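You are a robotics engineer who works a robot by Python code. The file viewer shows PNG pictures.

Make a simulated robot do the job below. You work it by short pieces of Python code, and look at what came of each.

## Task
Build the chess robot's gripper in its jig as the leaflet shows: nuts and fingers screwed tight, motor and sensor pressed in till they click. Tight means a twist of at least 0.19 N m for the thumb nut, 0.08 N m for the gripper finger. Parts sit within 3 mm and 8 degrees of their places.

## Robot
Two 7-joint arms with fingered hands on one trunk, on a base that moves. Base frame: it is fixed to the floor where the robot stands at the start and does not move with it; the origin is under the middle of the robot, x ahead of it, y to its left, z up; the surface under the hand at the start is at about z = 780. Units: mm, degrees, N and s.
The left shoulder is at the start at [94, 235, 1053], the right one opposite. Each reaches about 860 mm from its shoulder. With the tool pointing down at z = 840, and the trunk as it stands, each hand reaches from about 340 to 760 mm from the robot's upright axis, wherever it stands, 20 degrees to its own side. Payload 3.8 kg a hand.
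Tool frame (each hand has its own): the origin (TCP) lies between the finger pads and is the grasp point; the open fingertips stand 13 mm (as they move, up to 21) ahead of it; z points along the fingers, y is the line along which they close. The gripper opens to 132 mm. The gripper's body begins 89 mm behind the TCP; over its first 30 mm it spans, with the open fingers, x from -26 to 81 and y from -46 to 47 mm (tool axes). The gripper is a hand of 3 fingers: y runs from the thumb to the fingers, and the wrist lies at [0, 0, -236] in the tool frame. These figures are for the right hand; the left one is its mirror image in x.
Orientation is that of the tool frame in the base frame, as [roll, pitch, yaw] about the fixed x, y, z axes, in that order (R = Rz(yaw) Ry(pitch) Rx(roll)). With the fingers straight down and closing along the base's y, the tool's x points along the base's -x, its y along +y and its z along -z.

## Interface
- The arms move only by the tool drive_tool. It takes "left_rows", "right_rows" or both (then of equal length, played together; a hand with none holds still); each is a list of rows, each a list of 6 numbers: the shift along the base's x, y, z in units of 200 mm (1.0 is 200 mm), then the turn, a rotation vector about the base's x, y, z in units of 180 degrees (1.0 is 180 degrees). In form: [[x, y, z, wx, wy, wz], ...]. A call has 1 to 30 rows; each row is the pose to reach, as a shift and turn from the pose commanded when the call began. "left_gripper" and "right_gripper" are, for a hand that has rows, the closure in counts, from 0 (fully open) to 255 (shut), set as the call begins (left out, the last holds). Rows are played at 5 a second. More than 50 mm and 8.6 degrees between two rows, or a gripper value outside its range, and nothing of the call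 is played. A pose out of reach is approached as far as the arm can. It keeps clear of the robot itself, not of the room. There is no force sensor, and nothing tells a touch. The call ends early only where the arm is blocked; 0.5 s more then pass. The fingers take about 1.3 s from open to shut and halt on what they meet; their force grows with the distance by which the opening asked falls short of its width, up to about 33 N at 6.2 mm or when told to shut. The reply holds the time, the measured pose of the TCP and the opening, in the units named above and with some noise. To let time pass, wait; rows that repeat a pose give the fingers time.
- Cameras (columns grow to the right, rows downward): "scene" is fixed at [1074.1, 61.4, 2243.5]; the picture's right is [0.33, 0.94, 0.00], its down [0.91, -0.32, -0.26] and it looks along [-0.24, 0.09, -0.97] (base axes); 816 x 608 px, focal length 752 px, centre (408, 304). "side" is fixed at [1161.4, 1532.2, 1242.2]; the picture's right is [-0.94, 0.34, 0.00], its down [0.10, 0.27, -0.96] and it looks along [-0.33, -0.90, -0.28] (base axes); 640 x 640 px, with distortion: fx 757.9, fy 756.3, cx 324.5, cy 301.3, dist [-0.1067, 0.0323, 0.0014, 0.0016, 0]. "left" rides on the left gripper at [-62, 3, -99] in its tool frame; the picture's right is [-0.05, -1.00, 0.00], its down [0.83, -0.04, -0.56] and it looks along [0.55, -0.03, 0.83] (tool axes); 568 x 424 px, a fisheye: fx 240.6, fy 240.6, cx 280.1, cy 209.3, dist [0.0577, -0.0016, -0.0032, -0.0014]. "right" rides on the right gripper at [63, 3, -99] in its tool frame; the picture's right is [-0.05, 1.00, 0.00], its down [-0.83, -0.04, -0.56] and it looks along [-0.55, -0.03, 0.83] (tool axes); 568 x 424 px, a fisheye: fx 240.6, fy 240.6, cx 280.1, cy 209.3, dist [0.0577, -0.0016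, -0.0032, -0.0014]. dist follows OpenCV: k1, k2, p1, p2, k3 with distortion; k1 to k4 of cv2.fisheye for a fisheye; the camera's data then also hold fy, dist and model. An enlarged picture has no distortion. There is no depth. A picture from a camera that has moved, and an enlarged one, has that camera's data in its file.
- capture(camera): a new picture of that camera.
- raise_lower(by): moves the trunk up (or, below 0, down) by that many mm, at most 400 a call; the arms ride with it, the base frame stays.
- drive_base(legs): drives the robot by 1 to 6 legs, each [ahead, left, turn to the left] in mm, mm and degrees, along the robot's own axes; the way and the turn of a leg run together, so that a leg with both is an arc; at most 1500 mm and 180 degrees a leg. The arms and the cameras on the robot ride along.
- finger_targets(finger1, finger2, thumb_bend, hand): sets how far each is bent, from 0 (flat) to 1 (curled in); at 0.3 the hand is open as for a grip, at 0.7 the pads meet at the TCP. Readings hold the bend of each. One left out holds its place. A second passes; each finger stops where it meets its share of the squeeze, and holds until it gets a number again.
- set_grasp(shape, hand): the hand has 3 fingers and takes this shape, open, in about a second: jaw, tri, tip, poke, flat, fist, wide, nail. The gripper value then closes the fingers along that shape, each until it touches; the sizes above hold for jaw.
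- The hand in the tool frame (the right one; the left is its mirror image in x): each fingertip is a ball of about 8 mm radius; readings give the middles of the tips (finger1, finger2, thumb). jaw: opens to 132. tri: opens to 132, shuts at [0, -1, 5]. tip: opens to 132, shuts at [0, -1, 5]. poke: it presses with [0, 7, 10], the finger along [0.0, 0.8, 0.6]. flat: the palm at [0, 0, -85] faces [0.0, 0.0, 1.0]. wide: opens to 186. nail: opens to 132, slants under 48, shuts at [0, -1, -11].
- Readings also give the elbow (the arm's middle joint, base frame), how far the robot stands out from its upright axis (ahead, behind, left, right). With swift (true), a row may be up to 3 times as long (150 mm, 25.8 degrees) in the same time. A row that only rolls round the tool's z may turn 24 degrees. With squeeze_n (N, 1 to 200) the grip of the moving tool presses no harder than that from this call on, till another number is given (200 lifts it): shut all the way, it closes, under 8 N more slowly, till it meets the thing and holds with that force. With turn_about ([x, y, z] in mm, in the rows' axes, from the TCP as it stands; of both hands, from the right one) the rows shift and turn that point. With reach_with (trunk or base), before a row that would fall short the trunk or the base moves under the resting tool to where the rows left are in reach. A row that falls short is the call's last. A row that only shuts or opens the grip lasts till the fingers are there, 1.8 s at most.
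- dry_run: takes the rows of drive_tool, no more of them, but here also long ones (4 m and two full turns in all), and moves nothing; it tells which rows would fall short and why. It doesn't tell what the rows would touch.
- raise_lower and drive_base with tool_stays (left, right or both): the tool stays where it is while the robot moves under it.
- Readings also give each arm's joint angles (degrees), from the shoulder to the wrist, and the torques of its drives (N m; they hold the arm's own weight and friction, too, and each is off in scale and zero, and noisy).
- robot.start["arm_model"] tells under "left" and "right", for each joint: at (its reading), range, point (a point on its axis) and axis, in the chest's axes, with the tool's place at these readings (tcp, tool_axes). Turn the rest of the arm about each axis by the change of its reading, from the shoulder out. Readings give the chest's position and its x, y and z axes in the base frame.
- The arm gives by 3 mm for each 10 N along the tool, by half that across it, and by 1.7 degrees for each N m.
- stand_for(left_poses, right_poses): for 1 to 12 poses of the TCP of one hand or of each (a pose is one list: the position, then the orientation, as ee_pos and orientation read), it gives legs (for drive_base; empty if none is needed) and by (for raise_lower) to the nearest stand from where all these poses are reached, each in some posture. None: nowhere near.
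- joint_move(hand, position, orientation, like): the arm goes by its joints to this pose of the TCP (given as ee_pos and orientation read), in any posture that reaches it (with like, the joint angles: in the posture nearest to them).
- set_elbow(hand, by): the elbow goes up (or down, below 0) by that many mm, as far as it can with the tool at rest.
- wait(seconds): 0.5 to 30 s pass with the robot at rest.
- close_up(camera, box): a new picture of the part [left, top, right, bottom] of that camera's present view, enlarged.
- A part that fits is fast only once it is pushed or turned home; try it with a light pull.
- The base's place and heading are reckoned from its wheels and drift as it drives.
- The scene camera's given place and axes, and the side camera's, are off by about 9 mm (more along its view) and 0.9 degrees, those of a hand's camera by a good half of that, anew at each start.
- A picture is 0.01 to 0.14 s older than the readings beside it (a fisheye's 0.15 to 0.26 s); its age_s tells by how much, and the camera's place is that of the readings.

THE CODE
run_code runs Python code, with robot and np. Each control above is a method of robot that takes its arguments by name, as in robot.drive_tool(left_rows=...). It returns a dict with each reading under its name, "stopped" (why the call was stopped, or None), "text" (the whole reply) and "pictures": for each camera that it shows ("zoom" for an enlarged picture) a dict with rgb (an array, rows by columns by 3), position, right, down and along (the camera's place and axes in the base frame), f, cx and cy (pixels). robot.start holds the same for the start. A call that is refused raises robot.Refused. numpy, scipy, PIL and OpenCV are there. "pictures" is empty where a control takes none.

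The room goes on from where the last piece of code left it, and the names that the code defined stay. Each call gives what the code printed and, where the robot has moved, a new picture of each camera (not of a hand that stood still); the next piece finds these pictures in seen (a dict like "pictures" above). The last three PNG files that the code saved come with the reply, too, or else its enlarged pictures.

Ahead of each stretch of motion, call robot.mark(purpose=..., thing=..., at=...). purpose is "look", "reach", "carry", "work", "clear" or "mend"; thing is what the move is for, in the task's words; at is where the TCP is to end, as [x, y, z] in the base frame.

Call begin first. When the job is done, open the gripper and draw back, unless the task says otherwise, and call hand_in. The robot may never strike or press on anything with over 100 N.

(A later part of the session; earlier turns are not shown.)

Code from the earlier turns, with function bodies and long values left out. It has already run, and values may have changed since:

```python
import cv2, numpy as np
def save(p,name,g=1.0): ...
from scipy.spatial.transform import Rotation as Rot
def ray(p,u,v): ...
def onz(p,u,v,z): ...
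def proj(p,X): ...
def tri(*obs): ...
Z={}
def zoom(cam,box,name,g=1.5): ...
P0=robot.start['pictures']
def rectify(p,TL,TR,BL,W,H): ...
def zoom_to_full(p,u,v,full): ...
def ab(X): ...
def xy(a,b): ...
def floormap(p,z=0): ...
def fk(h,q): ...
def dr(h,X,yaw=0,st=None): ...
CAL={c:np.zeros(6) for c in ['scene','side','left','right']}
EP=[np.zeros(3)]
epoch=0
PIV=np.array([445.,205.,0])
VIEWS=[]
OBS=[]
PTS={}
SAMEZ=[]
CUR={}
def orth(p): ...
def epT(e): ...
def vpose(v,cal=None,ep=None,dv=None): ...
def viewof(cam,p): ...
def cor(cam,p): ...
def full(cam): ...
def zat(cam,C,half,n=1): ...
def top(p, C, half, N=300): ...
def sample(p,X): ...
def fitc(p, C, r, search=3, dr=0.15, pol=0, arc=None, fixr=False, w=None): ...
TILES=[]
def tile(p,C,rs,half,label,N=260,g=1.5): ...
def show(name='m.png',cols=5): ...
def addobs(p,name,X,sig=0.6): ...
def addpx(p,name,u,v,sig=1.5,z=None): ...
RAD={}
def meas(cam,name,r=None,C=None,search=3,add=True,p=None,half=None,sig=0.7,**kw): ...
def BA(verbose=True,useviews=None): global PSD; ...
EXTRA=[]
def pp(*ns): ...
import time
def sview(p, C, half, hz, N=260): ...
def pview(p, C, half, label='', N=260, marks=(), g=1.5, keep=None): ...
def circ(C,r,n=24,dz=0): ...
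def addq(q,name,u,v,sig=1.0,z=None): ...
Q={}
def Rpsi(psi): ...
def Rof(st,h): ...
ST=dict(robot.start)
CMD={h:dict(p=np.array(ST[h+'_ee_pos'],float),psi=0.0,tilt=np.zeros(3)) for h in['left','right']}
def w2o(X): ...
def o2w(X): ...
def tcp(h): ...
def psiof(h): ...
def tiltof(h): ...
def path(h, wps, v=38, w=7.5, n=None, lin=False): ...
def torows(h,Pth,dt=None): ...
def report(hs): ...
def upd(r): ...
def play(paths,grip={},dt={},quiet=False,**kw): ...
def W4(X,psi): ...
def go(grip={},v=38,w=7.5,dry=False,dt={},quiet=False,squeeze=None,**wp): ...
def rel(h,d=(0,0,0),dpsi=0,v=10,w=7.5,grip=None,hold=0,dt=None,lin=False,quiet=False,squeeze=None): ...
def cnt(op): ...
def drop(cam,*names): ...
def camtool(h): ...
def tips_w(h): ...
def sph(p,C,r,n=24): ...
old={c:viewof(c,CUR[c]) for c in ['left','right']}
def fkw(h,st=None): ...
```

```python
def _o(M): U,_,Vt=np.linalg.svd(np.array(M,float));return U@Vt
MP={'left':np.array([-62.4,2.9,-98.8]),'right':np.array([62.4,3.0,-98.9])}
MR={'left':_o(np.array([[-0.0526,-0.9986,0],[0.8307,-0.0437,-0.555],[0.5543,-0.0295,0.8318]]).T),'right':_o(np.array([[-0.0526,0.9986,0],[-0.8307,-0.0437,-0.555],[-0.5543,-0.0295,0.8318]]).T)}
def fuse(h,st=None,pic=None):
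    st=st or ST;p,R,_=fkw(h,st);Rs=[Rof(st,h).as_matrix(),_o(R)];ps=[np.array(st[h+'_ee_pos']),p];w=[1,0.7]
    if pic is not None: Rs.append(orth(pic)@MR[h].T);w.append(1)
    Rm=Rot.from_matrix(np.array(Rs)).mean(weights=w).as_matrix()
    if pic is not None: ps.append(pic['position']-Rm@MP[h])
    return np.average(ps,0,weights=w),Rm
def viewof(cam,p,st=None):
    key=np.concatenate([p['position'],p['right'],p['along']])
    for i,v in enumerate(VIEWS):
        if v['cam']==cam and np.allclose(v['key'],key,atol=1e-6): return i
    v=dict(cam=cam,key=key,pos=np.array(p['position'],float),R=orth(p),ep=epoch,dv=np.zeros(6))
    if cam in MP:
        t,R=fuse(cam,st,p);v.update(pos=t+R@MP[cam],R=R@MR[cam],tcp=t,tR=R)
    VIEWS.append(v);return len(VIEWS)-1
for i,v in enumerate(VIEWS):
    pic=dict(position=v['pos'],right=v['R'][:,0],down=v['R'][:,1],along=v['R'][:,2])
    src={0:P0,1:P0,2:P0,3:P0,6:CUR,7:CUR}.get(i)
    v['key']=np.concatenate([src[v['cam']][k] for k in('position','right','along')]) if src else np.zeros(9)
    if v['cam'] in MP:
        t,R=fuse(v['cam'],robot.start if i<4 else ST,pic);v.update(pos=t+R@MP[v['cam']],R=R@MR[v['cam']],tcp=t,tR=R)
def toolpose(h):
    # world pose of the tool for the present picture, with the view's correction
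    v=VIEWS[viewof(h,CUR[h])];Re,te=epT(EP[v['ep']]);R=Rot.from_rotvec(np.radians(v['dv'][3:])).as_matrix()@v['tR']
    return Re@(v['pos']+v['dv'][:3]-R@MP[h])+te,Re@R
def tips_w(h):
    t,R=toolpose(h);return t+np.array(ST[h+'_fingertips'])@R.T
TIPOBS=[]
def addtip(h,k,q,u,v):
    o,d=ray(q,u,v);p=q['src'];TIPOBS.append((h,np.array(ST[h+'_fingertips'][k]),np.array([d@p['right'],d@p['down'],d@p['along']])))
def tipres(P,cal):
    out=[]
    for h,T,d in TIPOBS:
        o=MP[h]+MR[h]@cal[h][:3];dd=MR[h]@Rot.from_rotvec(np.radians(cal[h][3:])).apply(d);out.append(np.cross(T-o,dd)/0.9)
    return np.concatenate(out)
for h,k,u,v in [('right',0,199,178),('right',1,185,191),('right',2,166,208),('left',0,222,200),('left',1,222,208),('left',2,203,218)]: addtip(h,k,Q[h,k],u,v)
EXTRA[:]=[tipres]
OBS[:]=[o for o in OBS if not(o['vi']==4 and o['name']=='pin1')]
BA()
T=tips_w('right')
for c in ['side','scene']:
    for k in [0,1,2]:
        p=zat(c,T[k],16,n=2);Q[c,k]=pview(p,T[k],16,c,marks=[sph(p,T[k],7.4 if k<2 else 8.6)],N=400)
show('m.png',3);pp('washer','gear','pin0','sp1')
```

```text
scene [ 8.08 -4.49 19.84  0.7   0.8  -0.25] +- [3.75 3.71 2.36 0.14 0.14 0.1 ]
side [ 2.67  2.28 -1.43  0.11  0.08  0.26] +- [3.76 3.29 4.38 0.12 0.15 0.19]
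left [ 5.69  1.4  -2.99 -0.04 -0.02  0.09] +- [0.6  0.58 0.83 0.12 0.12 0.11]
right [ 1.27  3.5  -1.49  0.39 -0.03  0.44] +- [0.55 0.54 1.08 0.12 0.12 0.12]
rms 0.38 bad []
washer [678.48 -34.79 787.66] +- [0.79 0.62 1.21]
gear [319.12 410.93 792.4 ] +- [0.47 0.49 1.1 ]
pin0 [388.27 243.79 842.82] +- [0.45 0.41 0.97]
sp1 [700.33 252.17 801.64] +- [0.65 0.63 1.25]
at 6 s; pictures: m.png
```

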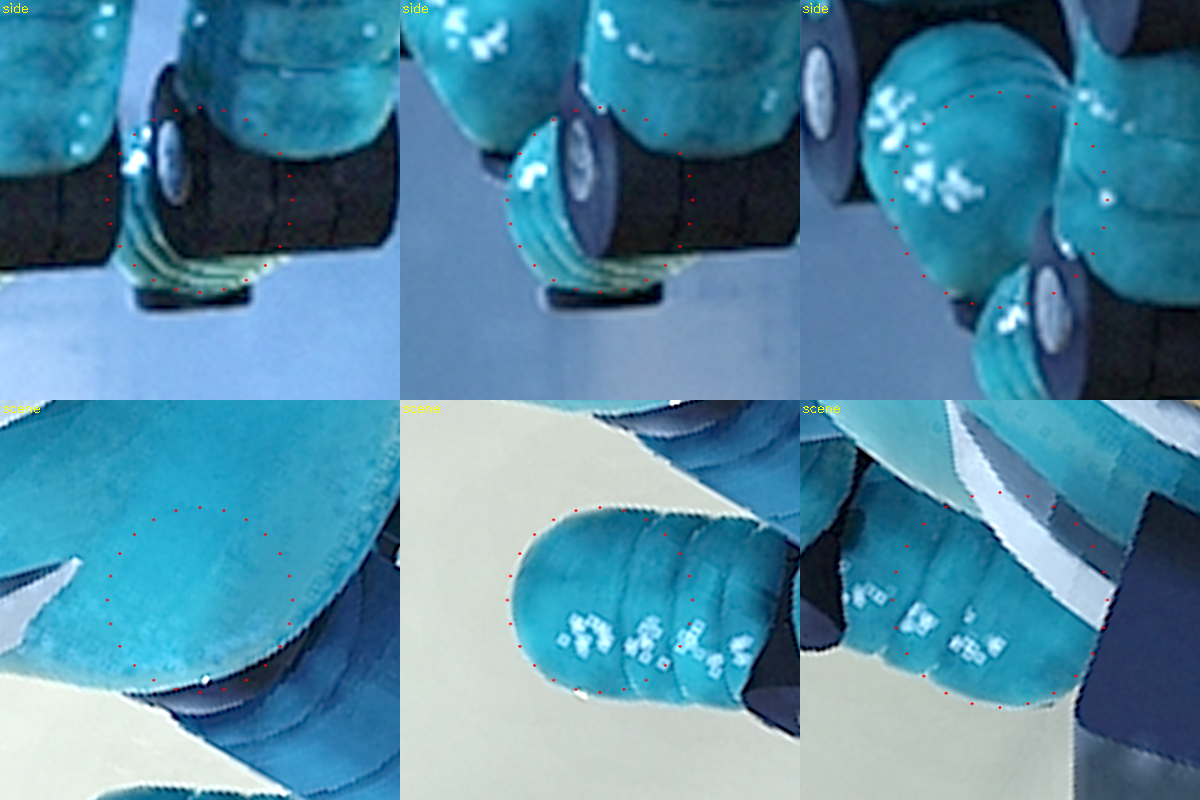

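```python
def bottom(cam,n,r,h0,arc=(0,55),C=None,half=None):
    # height of a round thing: slide its bottom circle down the axis
    C=PTS[n] if C is None else C;p=zat(cam,C-[0,0,h0/2],r+h0/2+6,n=2);a0=np.arctan2(*(p['position']-C)[1::-1]);th=a0+np.radians(np.linspace(arc[0]-arc[1],arc[0]+arc[1],30));U=np.stack([np.cos(th),np.sin(th),0*th],1)
    hs=np.arange(max(h0-3,1.5),h0+3,0.1);e=[np.linalg.norm(sample(p,C+r*U-[0,0,h-0.3])-sample(p,C+r*U-[0,0,h+0.3]),axis=1).mean() for h in hs];h=hs[np.argmax(e)]
    pview(p,C-[0,0,h/2],half or r+h/2+4,f'{cam} {n} h{h:.1f}',marks=[circ(C,r),circ(C,r,dz=-h)],N=320);return round(h,1),round(C[2]-h,1)
print(bottom('right','washer',12.05,6.5),bottom('side','washer',12.05,6.5),bottom('side','sp1',8,20),bottom('side','sp2',8,20),bottom('side','nutA',12,11),bottom('side','nutC',12,11),bottom('side','pinion',13,16),bottom('side','motor',14,45),bottom('side','slB',7,15))
pview(zat('left',PTS['gear'],36,n=2),PTS['gear'],36,N=320,marks=[circ(PTS['gear'],30,48,-4)])
pview(zat('scene',PTS['gear'],36,n=2),PTS['gear'],36,N=320,marks=[circ(PTS['gear'],30,48,-4)])
p=cor('left',Z['l3']);pview(p,PTS['gear'],36,N=320,marks=[circ(PTS['gear'],30,48,-4),circ(PTS['gear'],30,48,-11)])
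show('m.png',4)
```

```text
(np.float64(8.1), np.float64(779.6)) (np.float64(7.9), np.float64(779.8)) (np.float64(22.2), np.float64(779.4)) (np.float64(21.8), np.float64(779.8)) (np.float64(11.0), np.float64(785.0)) (np.float64(10.7), np.float64(785.3)) (np.float64(18.6), np.float64(779.6)) (np.float64(47.9), np.float64(780.1)) (np.float64(12.0), np.float64(785.9))
at 6 s; pictures: m.png
```

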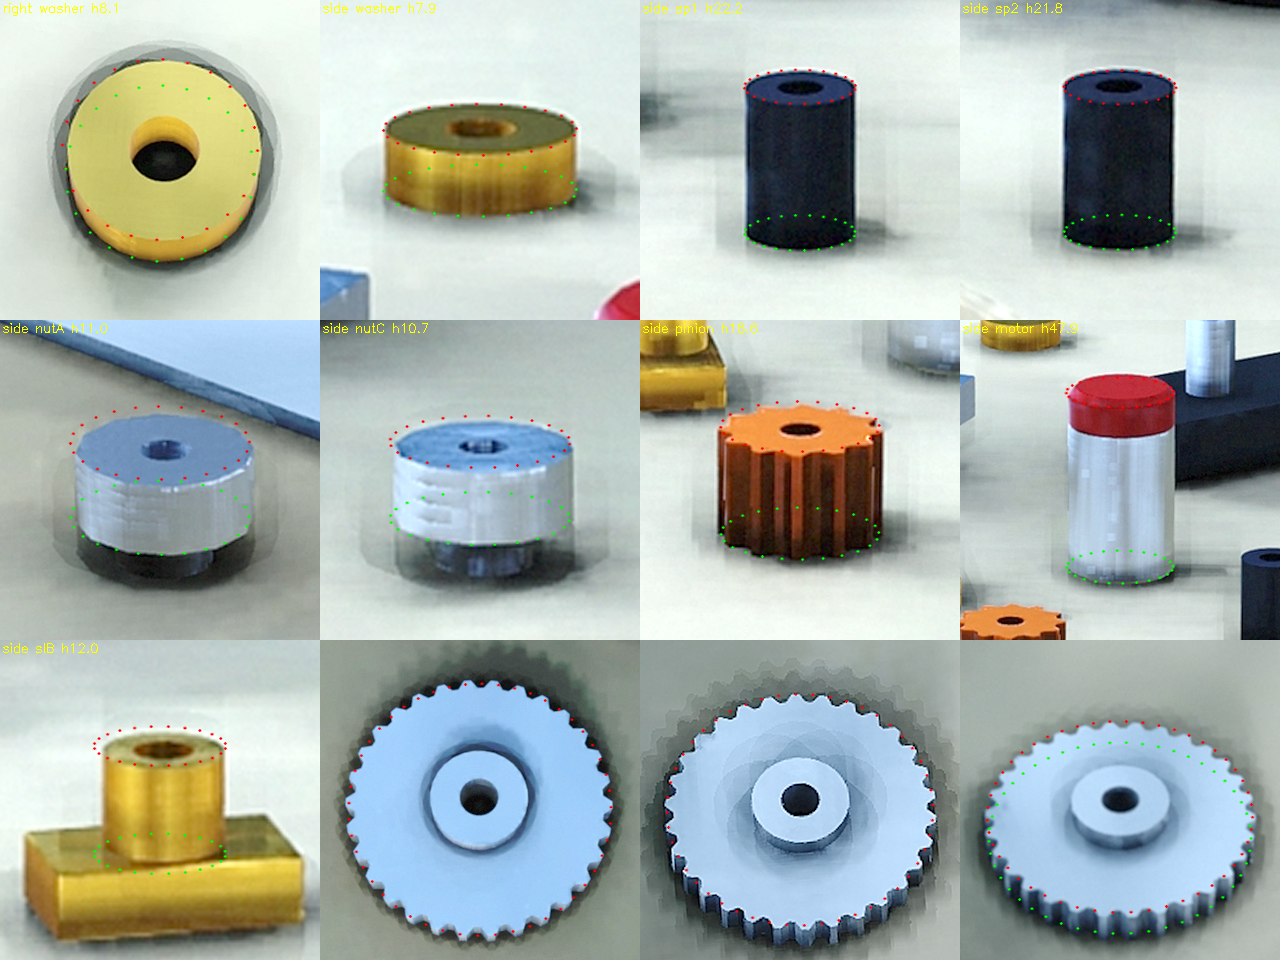

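```python
TZ=779.8
def snap(*cams):
    for c in cams: full(c)
def intool(h,X):
    t,R=toolpose(h);return R.T@(np.array(X)-t)
def ydir(psi): return np.array([-np.sin(np.radians(psi)),np.cos(np.radians(psi)),0])
def xdir(psi): return np.array([np.cos(np.radians(psi)),np.sin(np.radians(psi)),0])
wa=PTS['washer']-2*ydir(0)
robot.mark(purpose='reach',thing='washer',at=[*wa[:2],778])
go(right=[[*wa[:2],830,0],[*wa[:2],797,0]],v=25)
time.sleep(0.5);snap('right')
for n in ['washer']: print(meas('right',n,search=2,half=18))
for n in ['bl0','bl1','bl2','bl3']: meas('right',n,search=3,half=18,sig=1.5,add=False)
show();BA();pp('washer');print(intool('right',PTS['washer']),toolpose('right')[0],CMD['right'])
```

```text
right tcp [679.7 -37.  797.3] psi 0.00 err [ 1.22 -0.21  0.3 ] tilt [ 0. -0.] open 36.7
   q [117.5, 18.5, -75.0, 24.9, 89.1, -88.0, -58.5] tq [20.17, 5.93, 2.41, 0.71, -0.02, 0.08, -0.07] tips [[12.1, 26.2, -11.0], [-11.8, 25.8, -10.9], [-0.9, -27.3, -11.8]] elbow [411.8, -168.1, 1043.7]
(array([678.45, -35.26, 787.66]), np.float64(11.861293206118416))
scene [ 7.94 -4.6  19.53  0.7   0.8  -0.23] +- [3.74 3.71 2.29 0.14 0.14 0.09]
side [ 2.2   2.46 -1.33  0.12  0.1   0.27] +- [3.7  3.28 4.37 0.12 0.15 0.19]
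left [ 5.75  1.41 -2.98 -0.03 -0.03  0.12] +- [0.6  0.57 0.81 0.12 0.12 0.11]
right [ 1.4   3.5  -1.68  0.39 -0.07  0.44] +- [0.52 0.52 1.05 0.11 0.11 0.12]
rms 0.38 bad []
washer [678.41 -35.03 787.69] +- [0.75 0.54 1.15]
[1.18 1.68 8.8 ] [679.59 -36.71 796.49] {'p': array([678.48, -36.79, 797.  ]), 'psi': np.float64(0.0), 'tilt': array([0., 0., 0.])}
at 8 s; pictures: scene, right, side, m.png
```

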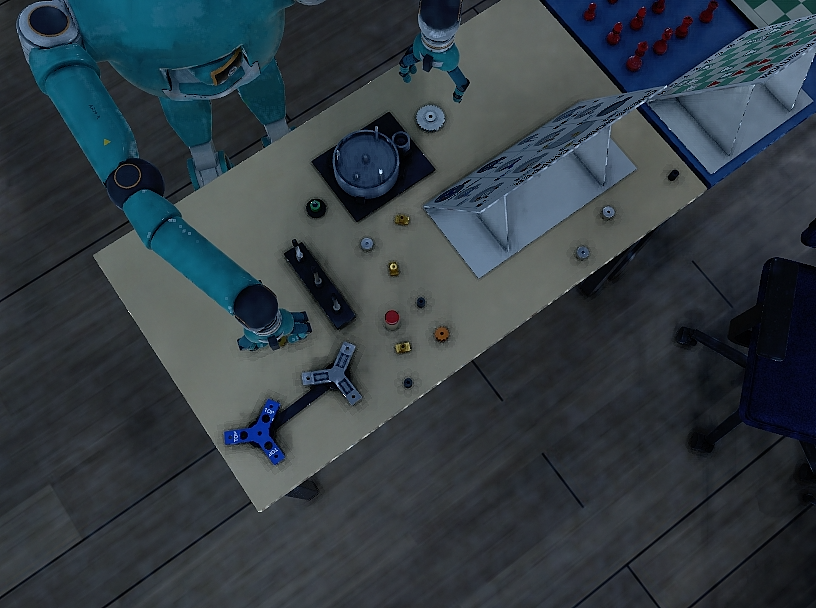

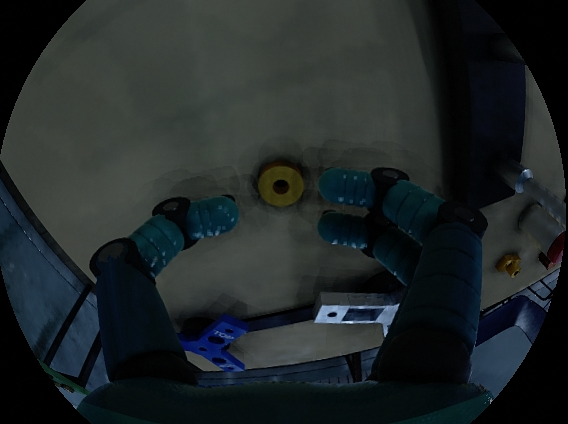

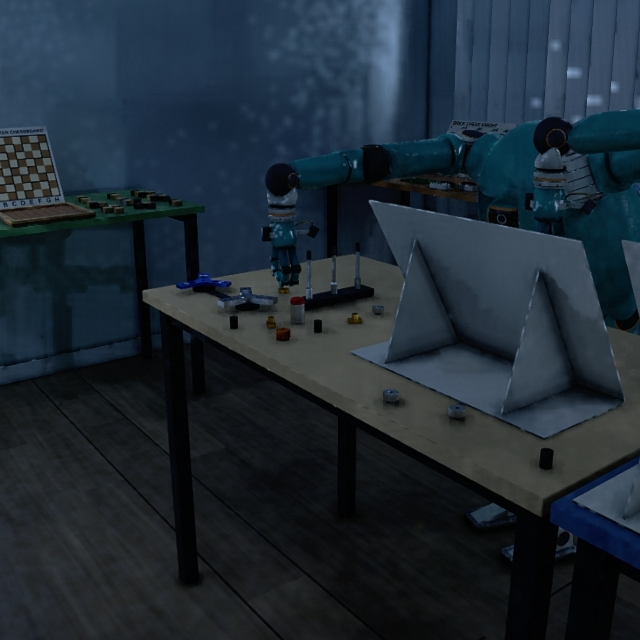

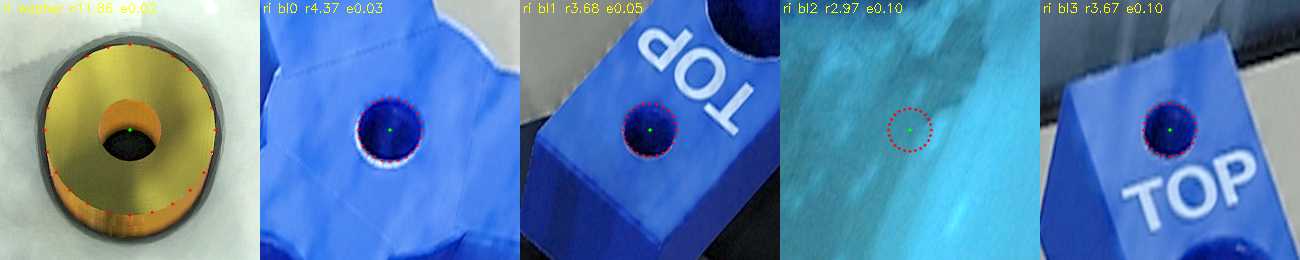

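```python
rel('right',[-1.1,-0.3,-18.7],v=8)
rel('right',[0,0,0],grip=255,squeeze=8)
time.sleep(0.3);snap('right')
C,r=meas('right','washer',search=3,add=False);print(C,r,intool('right',C),toolpose('right')[0])
pview(zat('right',C,35),C,35,N=400);pview(zat('side',C,35),C,35,N=400);show()
```

```text
right tcp [678.1 -37.7 779.6] psi 0.00 err [ 0.72 -0.61  1.3 ] tilt [ 0. -0.] open 36.7
   q [115.9, 18.4, -74.9, 25.8, 88.3, -86.6, -57.9] tq [19.99, 5.99, 2.59, 0.92, -0.01, 0.05, -0.1] tips [[12.1, 26.2, -11.0], [-11.8, 25.8, -10.9], [-0.9, -27.3, -11.8]] elbow [409.7, -171.4, 1033.6]
right tcp [678.2 -37.8 779.9] psi 0.00 err [ 0.82 -0.71  1.6 ] tilt [ 0. -0.] open 14.6
   q [115.9, 18.5, -74.9, 25.8, 88.3, -86.6, -57.9] tq [19.5, 5.25, 2.51, 0.49, 0.08, -0.01, -0.1] tips [[12.7, 13.0, -11.6], [-11.9, 14.3, -11.3], [-0.4, -19.2, -12.5]] elbow [409.7, -171.4, 1033.6]
[678.51 -37.87 787.69] 11.962830829757692 [-0.65 -0.35 -8.28] [677.85 -37.52 779.41]
at 10 s; pictures: scene, right, side, m.png
```

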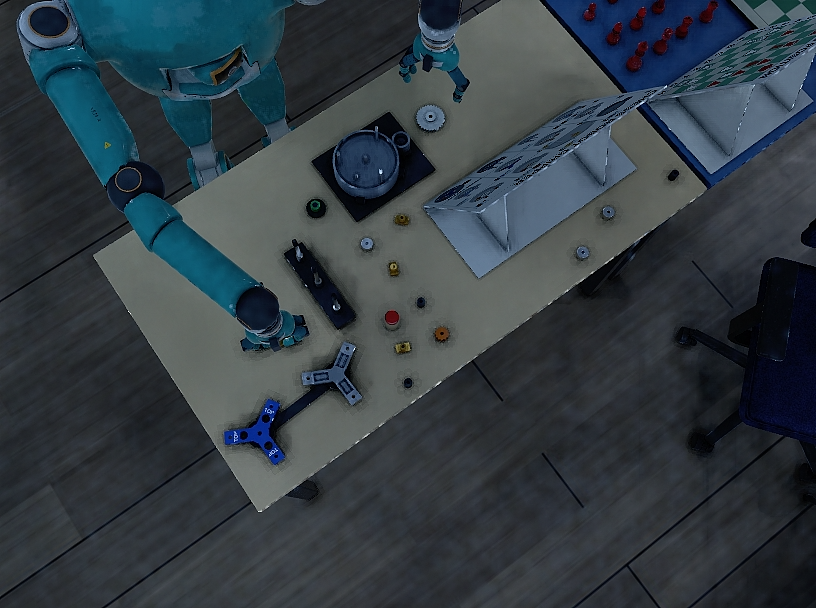

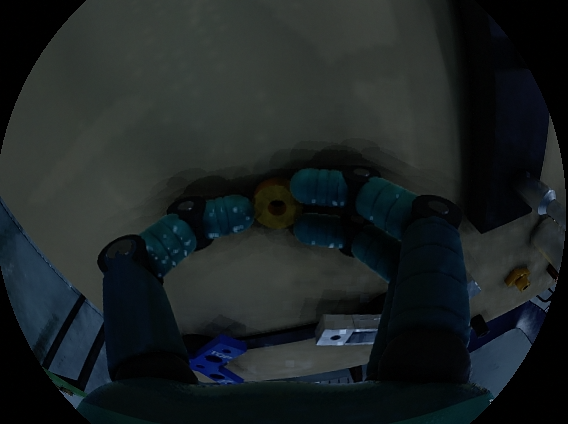

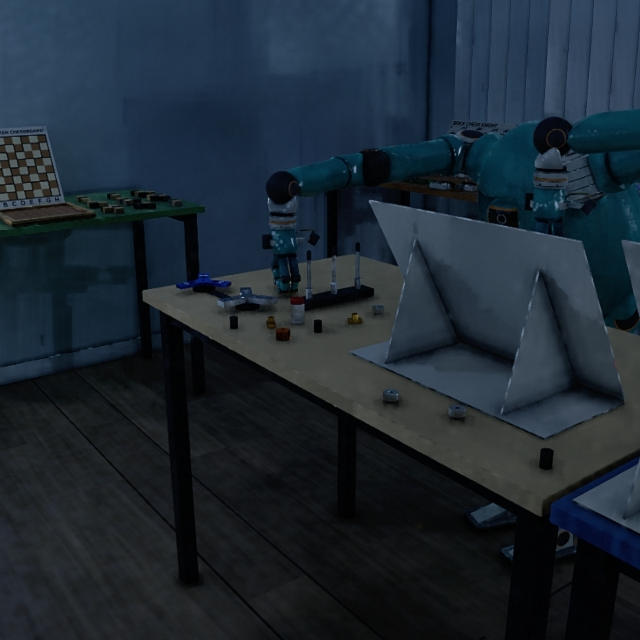

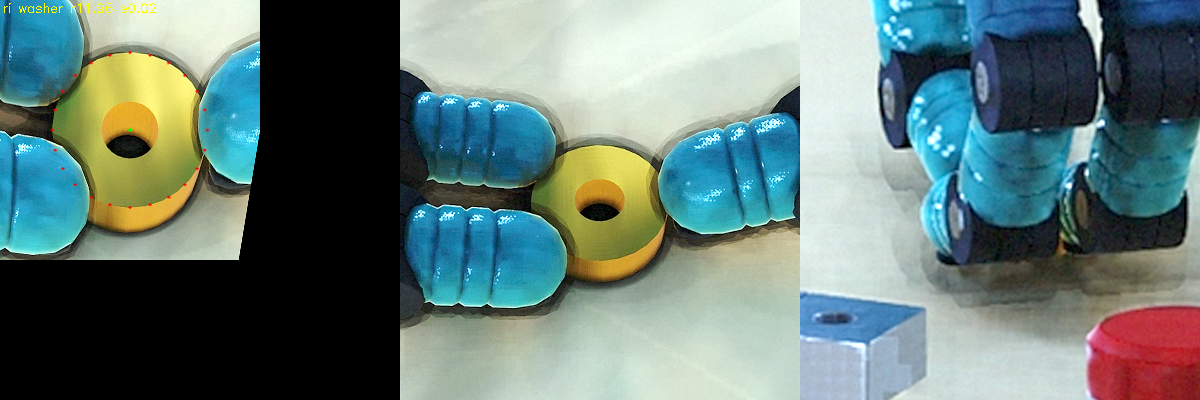

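```python
W0=intool('right',C)
def fromtool(h,X):
    t,R=toolpose(h);return t+R@np.array(X)
robot.mark(purpose='carry',thing='washer',at=[388,244,823])
rel('right',[-2,0,32],v=8,lin=True)
time.sleep(0.3);snap('right')
C,r=meas('right','washer',C=fromtool('right',W0),search=3,add=False);print(C,r,intool('right',C),toolpose('right')[0])
pview(zat('right',C,35),C,35,N=400);pview(zat('side',C,35),C,35,N=400,marks=[circ(C,12),circ(C,12,dz=-8)]);show()
```

```text
right tcp [675.9 -36.9 809.9] psi 0.00 err [ 0.52  0.19 -0.4 ] tilt [ 0. -0.] open 13.3
   q [119.2, 21.4, -78.8, 30.1, 93.2, -88.2, -55.7] tq [20.2, 5.25, 3.58, -0.06, 0.1, -0.13, -0.16] tips [[11.6, 12.1, -10.9], [-11.9, 14.3, -11.3], [-0.4, -19.2, -12.5]] elbow [415.6, -182.4, 1055.7]
[676.92 -38.37 817.61] 11.90679096560107 [-0.74 -1.07 -8.28] [676.18 -37.31 809.33]
at 12 s; pictures: scene, right, side, m.png
```

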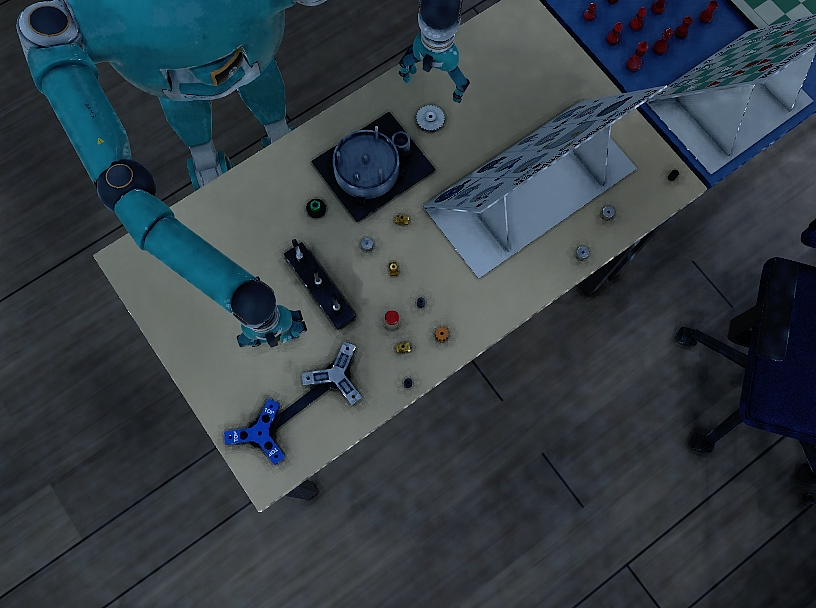

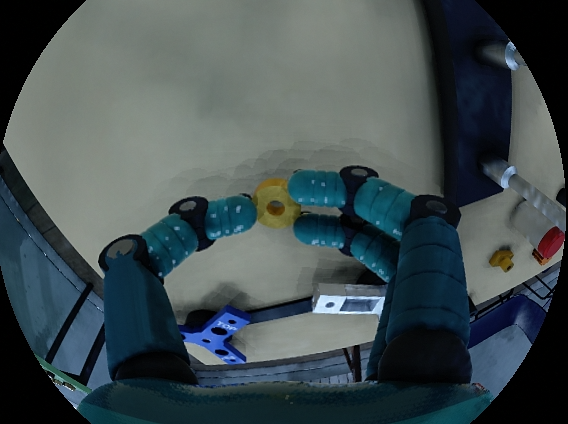

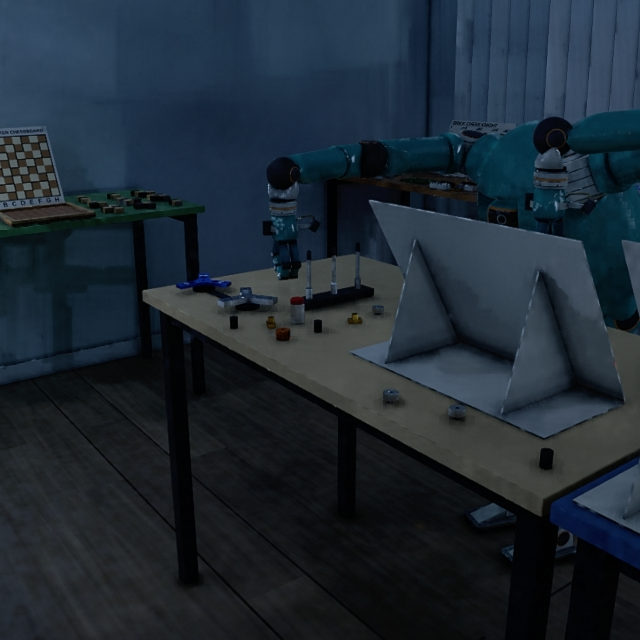

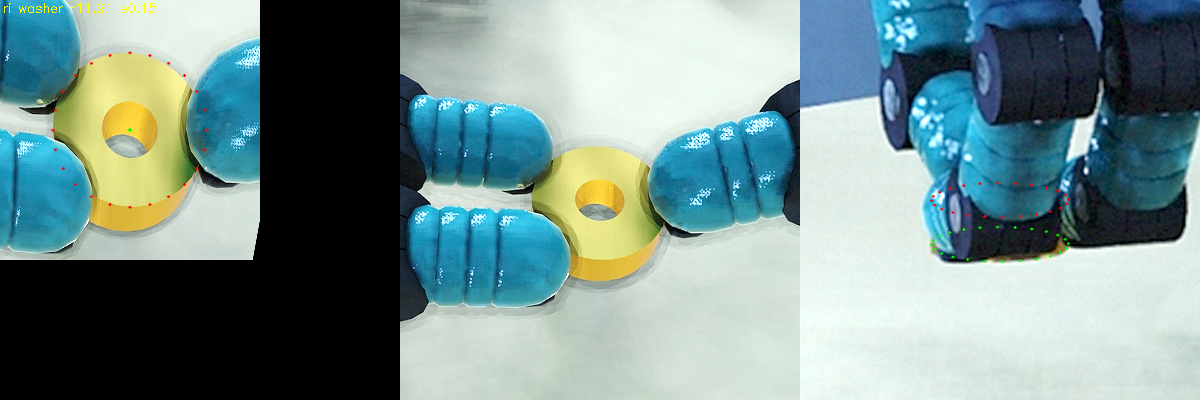

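```python
W0=intool('right',C)
P=PTS['pin0']
def target(h,Xw,Xt,psi):
    # TCP place that puts the tool point Xt at the world point Xw
    return [*(np.array(Xw)-Rpsi(psi).apply(Xt)),psi]
T=target('right',P+[0,0,8+40],W0,-36)
wps=[[640,-45,880,0],[540,-5,928,-10],[415,205,925,-32],T]
go(dry=True,right=wps);go(right=wps)
time.sleep(0.5);snap('right','left')
C,r=meas('right','washer',C=fromtool('right',W0),search=3,add=False);print(C,r,intool('right',C),toolpose('right')[0])
pview(zat('left',C,25),C,25,marks=[circ(C,12),circ(C,12,dz=-8)])
for n in ['stA','stB','stC','pin0','pin1']:
    Q['right',n]=pview(zat('right',PTS[n],10),PTS[n],10,'r'+n,marks=[circ(PTS[n],2 if n!='pin0' else 3,12)])
show(cols=7)
```

```text
16 rows; every row is in reach
right tcp [391.4 244.4 881.1] psi -35.90 err [ 3.13 -0.65 -1.38] tilt [ 0.02 -0.14] open 13.3
   q [135.7, 0.4, -77.1, 60.6, 101.7, -89.7, 34.9] tq [14.58, 6.74, 4.52, -1.39, 0.06, 0.05, -0.13] tips [[11.6, 12.1, -10.9], [-11.9, 14.3, -11.3], [-0.4, -19.2, -12.5]] elbow [357.3, -53.6, 1114.7]
[391.47 243.8  889.67] 11.74790060536937 [-1.07 -0.41 -8.28] [390.85 244.74 881.39]
at 15 s; pictures: scene, right, side, m.png
```

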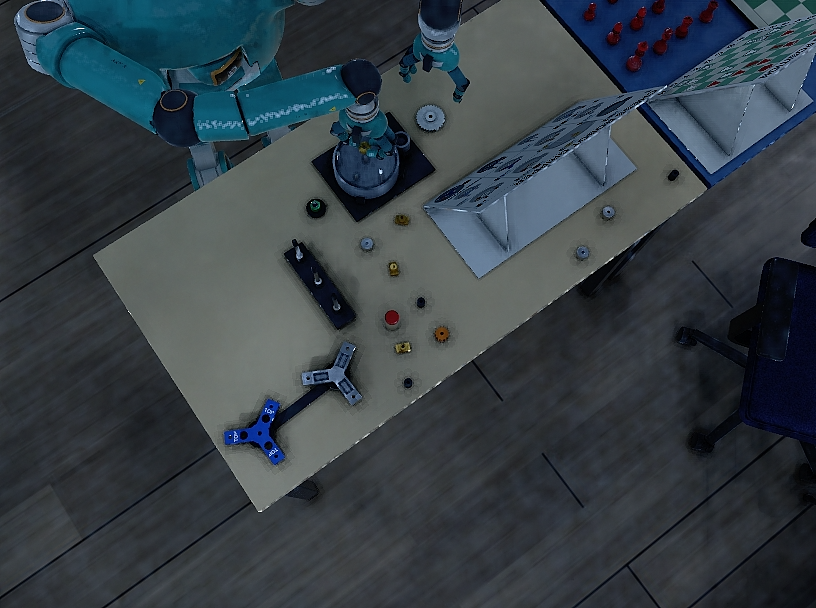

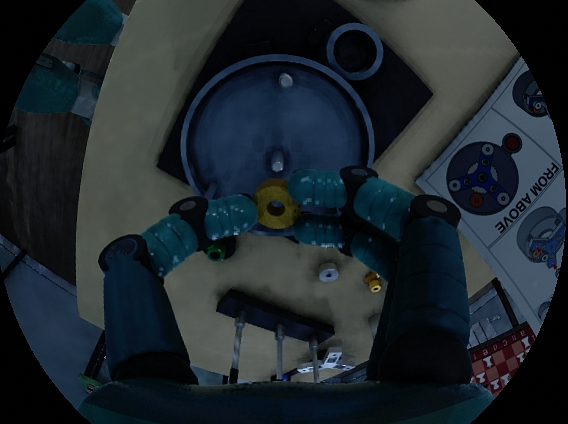

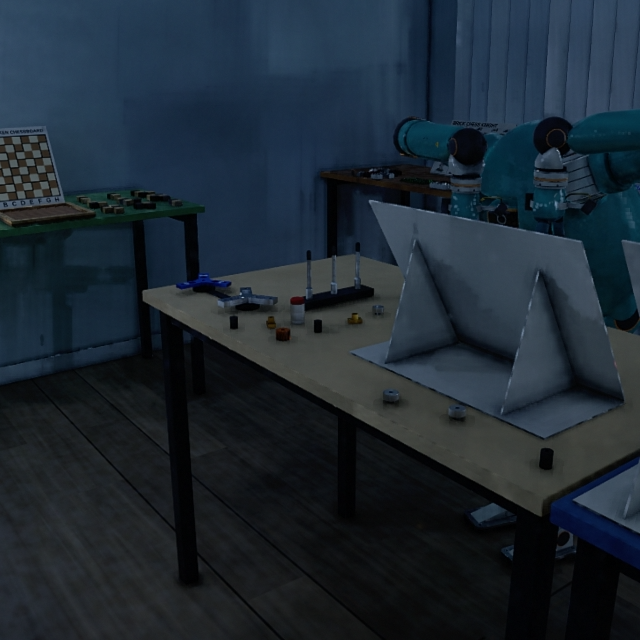

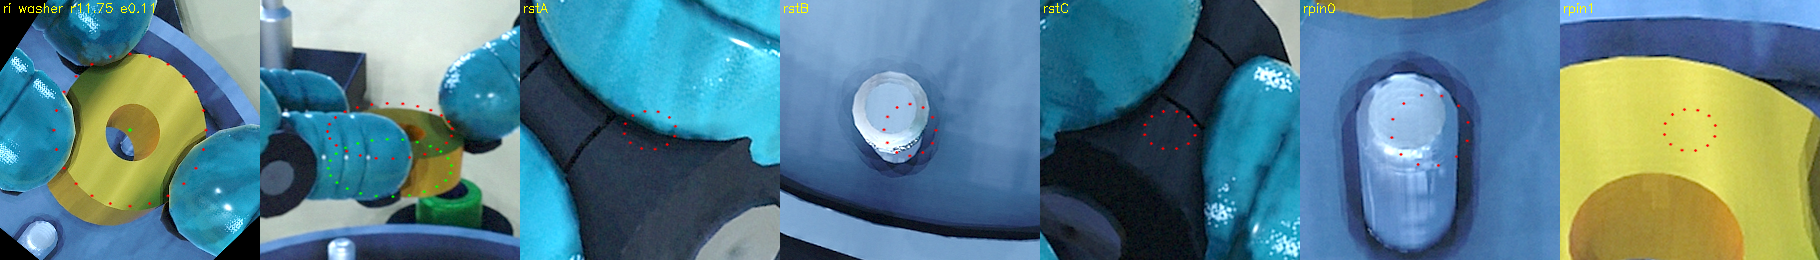

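```python
def camtcp(h): return CUR[h]['position']-orth(CUR[h])@MR[h].T@MP[h]
print(camtcp('right'),fkw('right')[0],ST['right_ee_pos'],CMD['right']['p'])
upd(robot.wait(seconds=0.5));snap('right','left','scene')
print(camtcp('right'),fkw('right')[0],ST['right_ee_pos'],ST['right_fingertips'])
C=fromtool('right',W0+[0,0,1.5])
for c in ['right','left','scene']:
    Q[c,'w']=pview(zat(c,C,20,n=2),C,20,c,marks=[circ(C,12),circ(C,12,dz=-8),circ(C,4.4)],N=500)
for n in ['stB','pin0']:
    Q['right',n]=pview(zat('right',PTS[n],10),PTS[n],10,'r'+n,marks=[circ(PTS[n],2 if n!='pin0' else 3,12)],N=500)
show(cols=3)
```

```text
[391.23 244.99 881.76] [389.73 244.98 881.33] [391.4, 244.4, 881.1] [388.27 245.05 882.48]
[391.16 244.97 881.74] [389.64 245.36 881.22] [391.4, 244.4, 881.1] [[11.6, 12.1, -10.9], [-11.9, 14.3, -11.3], [-0.4, -19.2, -12.5]]
at 16 s; pictures: scene, side, m.png
```

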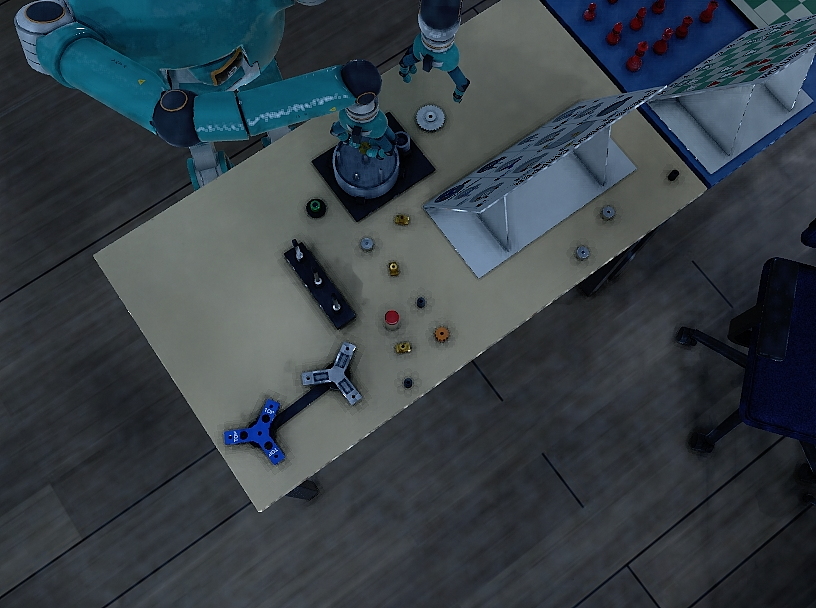

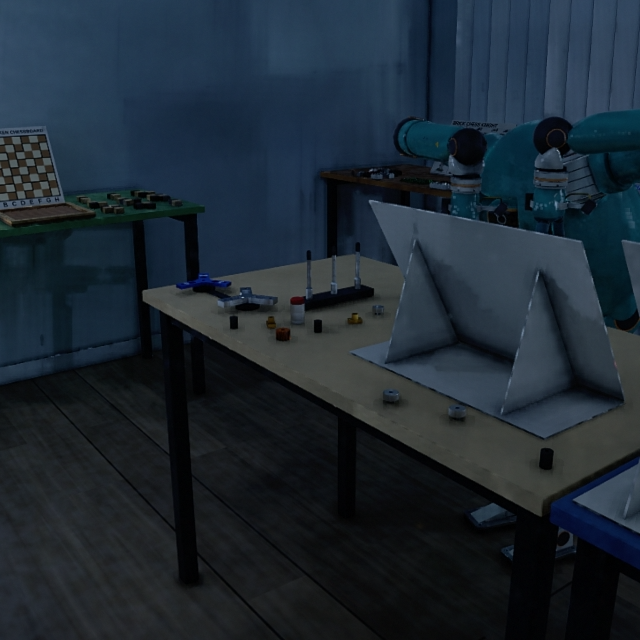

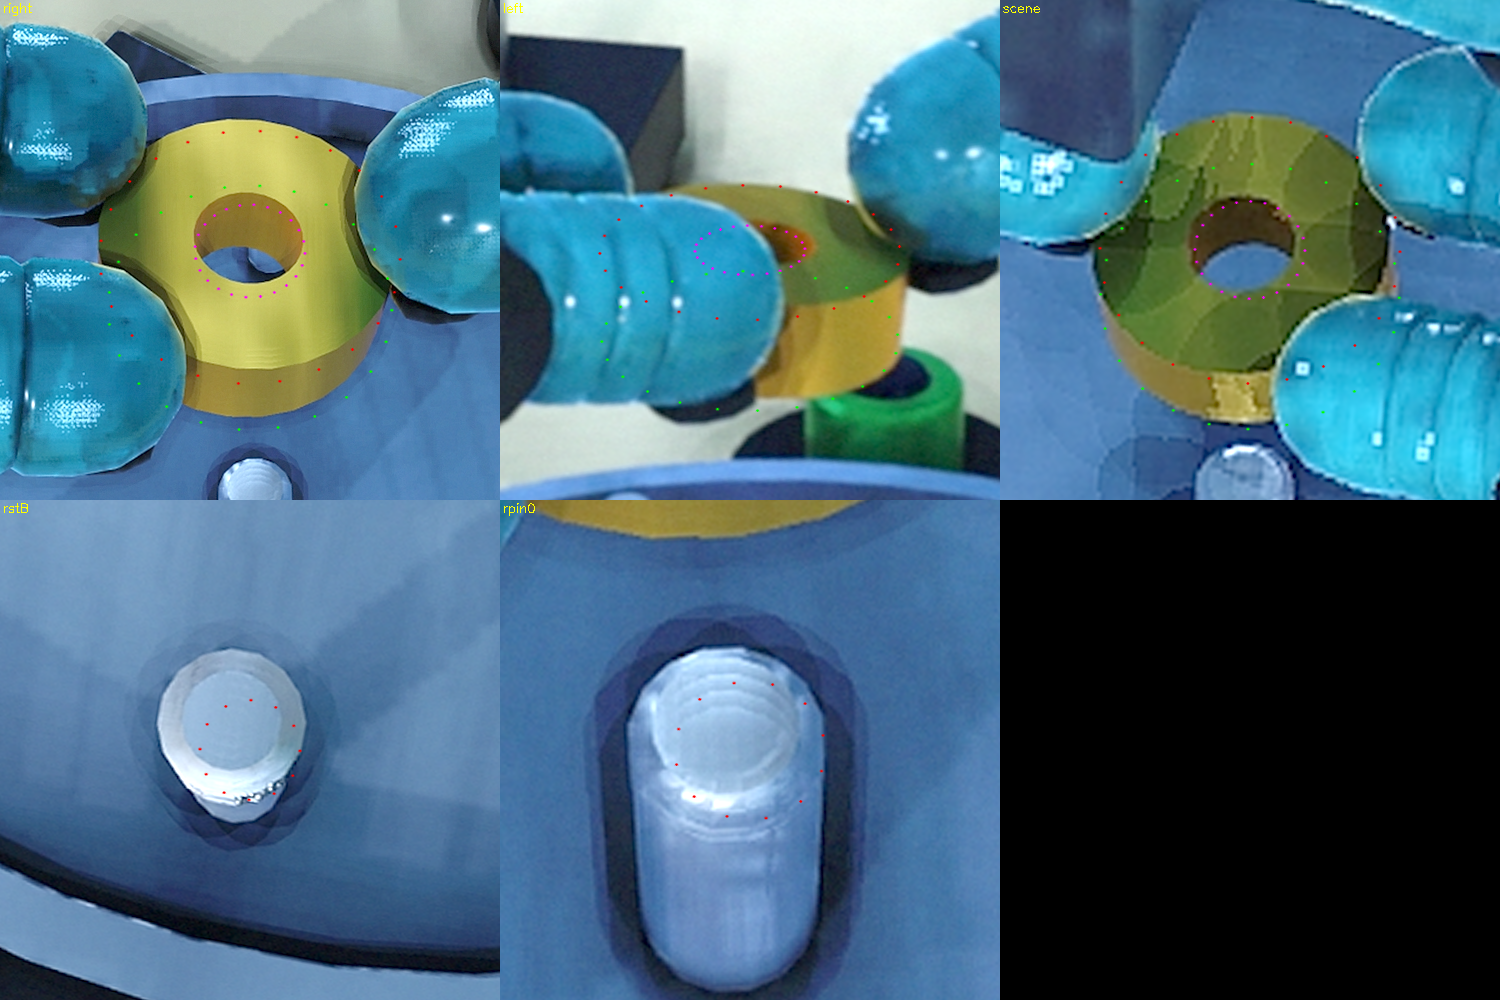

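```python
import inspect
src=None
DVS=np.array([.7,.7,.7,.07,.07,.07])
def BA(verbose=True):
    obs=OBS;names=sorted({o['name'] for o in obs});vis=sorted({o['vi'] for o in obs if VIEWS[o['vi']]['cam'] in('left','right')})
    cams=list(CAL);ni={n:i for i,n in enumerate(names)};allv=sorted({o['vi'] for o in obs})
    x0=np.concatenate([CAL[c] for c in cams]+[e for e in EP[1:]]+[VIEWS[i]['dv'] for i in vis]+[PTS[n] for n in names])
    oe=24;ov=oe+3*(len(EP)-1);op=ov+6*len(vis);Pini=np.array([PTS[n] for n in names])
    ai={v:i for i,v in enumerate(allv)}
    ovi=np.array([ai[o['vi']] for o in obs]);opi=np.array([ni[o['name']] for o in obs]);od=np.array([o['d'] for o in obs]);osg=np.array([o['sig'] for o in obs])
    b1=np.cross(od,[0,1,0.]);b1/=np.linalg.norm(b1,axis=1)[:,None];b2=np.cross(od,b1)
    Vp=np.array([VIEWS[v]['pos'] for v in allv]);VR=np.array([VIEWS[v]['R'] for v in allv]);Vc=np.array([cams.index(VIEWS[v]['cam']) for v in allv])
    Ve=np.array([VIEWS[v]['ep'] if VIEWS[v]['cam'] in MP else 0 for v in allv]);Vd=np.array([vis.index(v) if v in vis else len(vis) for v in allv])
    csig=np.concatenate([np.array([6,6,10,.6,.6,.6])*(1 if c in('scene','side') else 0.55) for c in cams])
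    def f(x,rob=True):
        cal=x[:24].reshape(4,6);ep=np.vstack([np.zeros(3),x[oe:ov].reshape(-1,3)]);dv=np.vstack([x[ov:op].reshape(-1,6),np.zeros(6)]);Pn=x[op:].reshape(-1,3)
        pos=Vp+np.einsum('nij,nj->ni',VR,cal[Vc,:3])+dv[Vd,:3]
        R=Rot.from_rotvec(np.radians(dv[:,3:])).as_matrix()[Vd]@VR@Rot.from_rotvec(np.radians(cal[:,3:])).as_matrix()[Vc]
        Re=Rot.from_rotvec(np.radians(ep[:,2:3])*[0,0,1]).as_matrix()[Ve];pos=np.einsum('nij,nj->ni',Re,pos-PIV)+PIV+ep[Ve]*[1,1,0];R=Re@R
        d=np.einsum('nij,ni->nj',R[ovi],Pn[opi]-pos[ovi]);d/=np.linalg.norm(d,axis=1)[:,None]
        e=np.stack([(d*b1).sum(1),(d*b2).sum(1)],1)/osg[:,None]
        if not rob: return e
        n2=(e**2).sum(1,keepdims=True)+1e-9;e=e*np.sqrt(9*np.log1p(n2/9)/n2)
        out=[e.ravel(),x[:24]/csig,(ep[1:]/[100,100,10]).ravel(),(dv[:-1]/DVS).ravel(),((Pn-Pini)/300).ravel()]
        for grp in SAMEZ:
            zs=np.array([Pn[ni[n],2] for n in grp if n in ni])
            if len(zs)>1: out.append((zs-zs.mean())/0.1)
        cd={c:cal[i] for i,c in enumerate(cams)}
        for fn in EXTRA:
            try: out.append(np.atleast_1d(fn(lambda n:Pn[ni[n]],cd)))
            except KeyError: pass
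        return np.concatenate(out)
    x=x0.copy()
    for it in range(12):
        r0=f(x);J=np.empty((len(r0),len(x)))
        for k in range(len(x)):
            y=x.copy();y[k]+=1e-4;J[:,k]=(f(y)-r0)/1e-4
        Hs=J.T@J;dx=-np.linalg.solve(Hs+1e-9*np.eye(len(x)),J.T@r0);a=1
        while (f(x+a*dx)**2).sum()>(r0**2).sum() and a>1e-3: a/=2
        x=x+a*dx
        if abs(a*dx).max()<0.01: break
    for i,c in enumerate(cams): CAL[c]=x[6*i:6*i+6].copy()
    for i in range(1,len(EP)): EP[i]=x[oe+3*i-3:oe+3*i].copy()
    for i,v in enumerate(vis): VIEWS[v]['dv']=x[ov+6*i:ov+6*i+6].copy()
    for n in names: PTS[n]=x[op+3*ni[n]:op+3*ni[n]+3].copy()
    sd_=np.sqrt(np.diag(np.linalg.pinv(Hs)));e=np.linalg.norm(f(x,False),axis=1)
    global PSD;PSD={n:sd_[op+3*ni[n]:op+3*ni[n]+3] for n in names}
    if verbose:
        for i,c in enumerate(cams): print(c,CAL[c],'+-',sd_[6*i:6*i+6])
        if len(EP)>1: print('EP',EP[1:])
    bad=[(VIEWS[o['vi']]['cam'],o['vi'],o['name'],round(float(x),1)) for o,x in zip(obs,e) if x>3.5]
    if verbose or bad: print('rms',round(float(np.sqrt((e**2).mean())),2),'bad',bad)
addq(Q['right','stB'],'stB',232,719-500,2);addq(Q['right','pin0'],'pin0',725-500,724-500,3)
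PTS['hw']=C.copy()
addq(Q['right','w'],'hw',249,238,2);addq(Q['scene','w'],'hw',243,244,1);addq(Q['left','w'],'hw',260,244,2)
RAD['cup']=(14.4,dict(pol=-1,dr=0.04));PTS['cup']=onz(cor('right',CUR['right']),354,50,829);print(meas('right','cup',search=3))
print(meas('right','rim',search=2,arc=(0,80)));print(meas('right','nutC',search=2))
BA();pp('hw','pin0','stB','cup','rim');print(PTS['hw']-PTS['pin0'],toolpose('right')[0],intool('right',PTS['hw']));show()
```

```text
(array([363.79, 325.83, 829.  ]), np.float64(13.656213072851786))
(array([389.95, 243.56, 829.6 ]), np.float64(64.1793712868896))
(array([550.35, 190.39, 795.9 ]), np.float64(3.3175103161585335))
scene [ 7.07 -5.03 19.03  0.68  0.82 -0.19] +- [3.65 3.58 2.54 0.14 0.14 0.09]
side [ 1.48  2.07 -1.02  0.12  0.12  0.29] +- [3.69 3.26 4.4  0.12 0.15 0.19]
left [ 5.95  1.57 -3.14 -0.03 -0.05  0.14] +- [0.6  0.56 0.86 0.12 0.12 0.11]
right [ 1.1   3.31 -2.07  0.38 -0.07  0.48] +- [0.5  0.5  1.04 0.11 0.11 0.11]
rms 0.4 bad []
hw [390.28 242.99 888.61] +- [0.53 0.51 0.95]
pin0 [388.41 243.69 843.16] +- [0.52 0.49 0.95]
stB [349.37 281.02 876.02] +- [0.53 0.51 0.91]
cup [363.78 328.27 819.78] +- [0.56 0.56 1.16]
rim [388.54 243.66 830.02] +- [0.52 0.5  0.97]
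[ 1.87 -0.69 45.45] [390.07 244.78 881.13] [-1.23 -1.34 -7.48]
at 16 s; pictures: m.png
```

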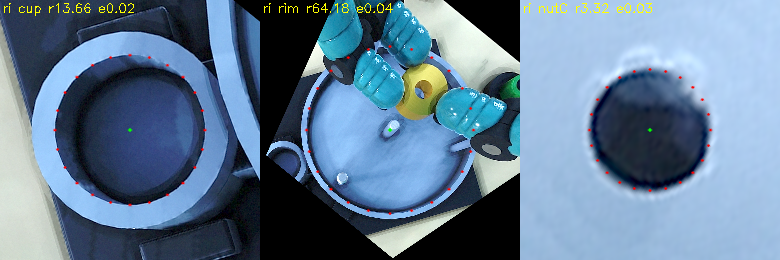

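```python
W0=intool('right',PTS['hw'])
def forget(*ns): OBS[:]=[o for o in OBS if o['name'] not in ns]
forget('hw')
rel('right',[-1.87,0.69,-34.5],v=14)
time.sleep(0.4);snap('right','left','scene')
C=fromtool('right',W0);print(C-PTS['pin0'])
for c in ['right','left','scene']:
    Q[c,'w']=pview(zat(c,C,20,n=2),C,20,c,marks=[circ(C,4.4),circ(PTS['pin0'],3),circ(PTS['pin0'],4,dz=-20)],N=500)
n='stB';Q['right',n]=pview(zat('right',PTS[n],10),PTS[n],10,'r'+n,marks=[circ(PTS[n],2,12)],N=500)
show(cols=4)
```

```text
right tcp [387.5 244.7 847.5] psi -35.80 err [ 1.1  -1.04 -0.48] tilt [ 0.02 -0.14] open 13.3
   q [132.6, -0.6, -78.9, 61.8, 99.2, -87.2, 35.9] tq [15.01, 6.92, 4.95, -0.51, 0.08, 0.11, -0.11] tips [[11.6, 12.1, -10.9], [-11.9, 14.3, -11.3], [-0.4, -19.2, -12.5]] elbow [360.0, -47.7, 1096.3]
[-0.34  0.25 12.02]
at 17 s; pictures: scene, right, side, m.png
```

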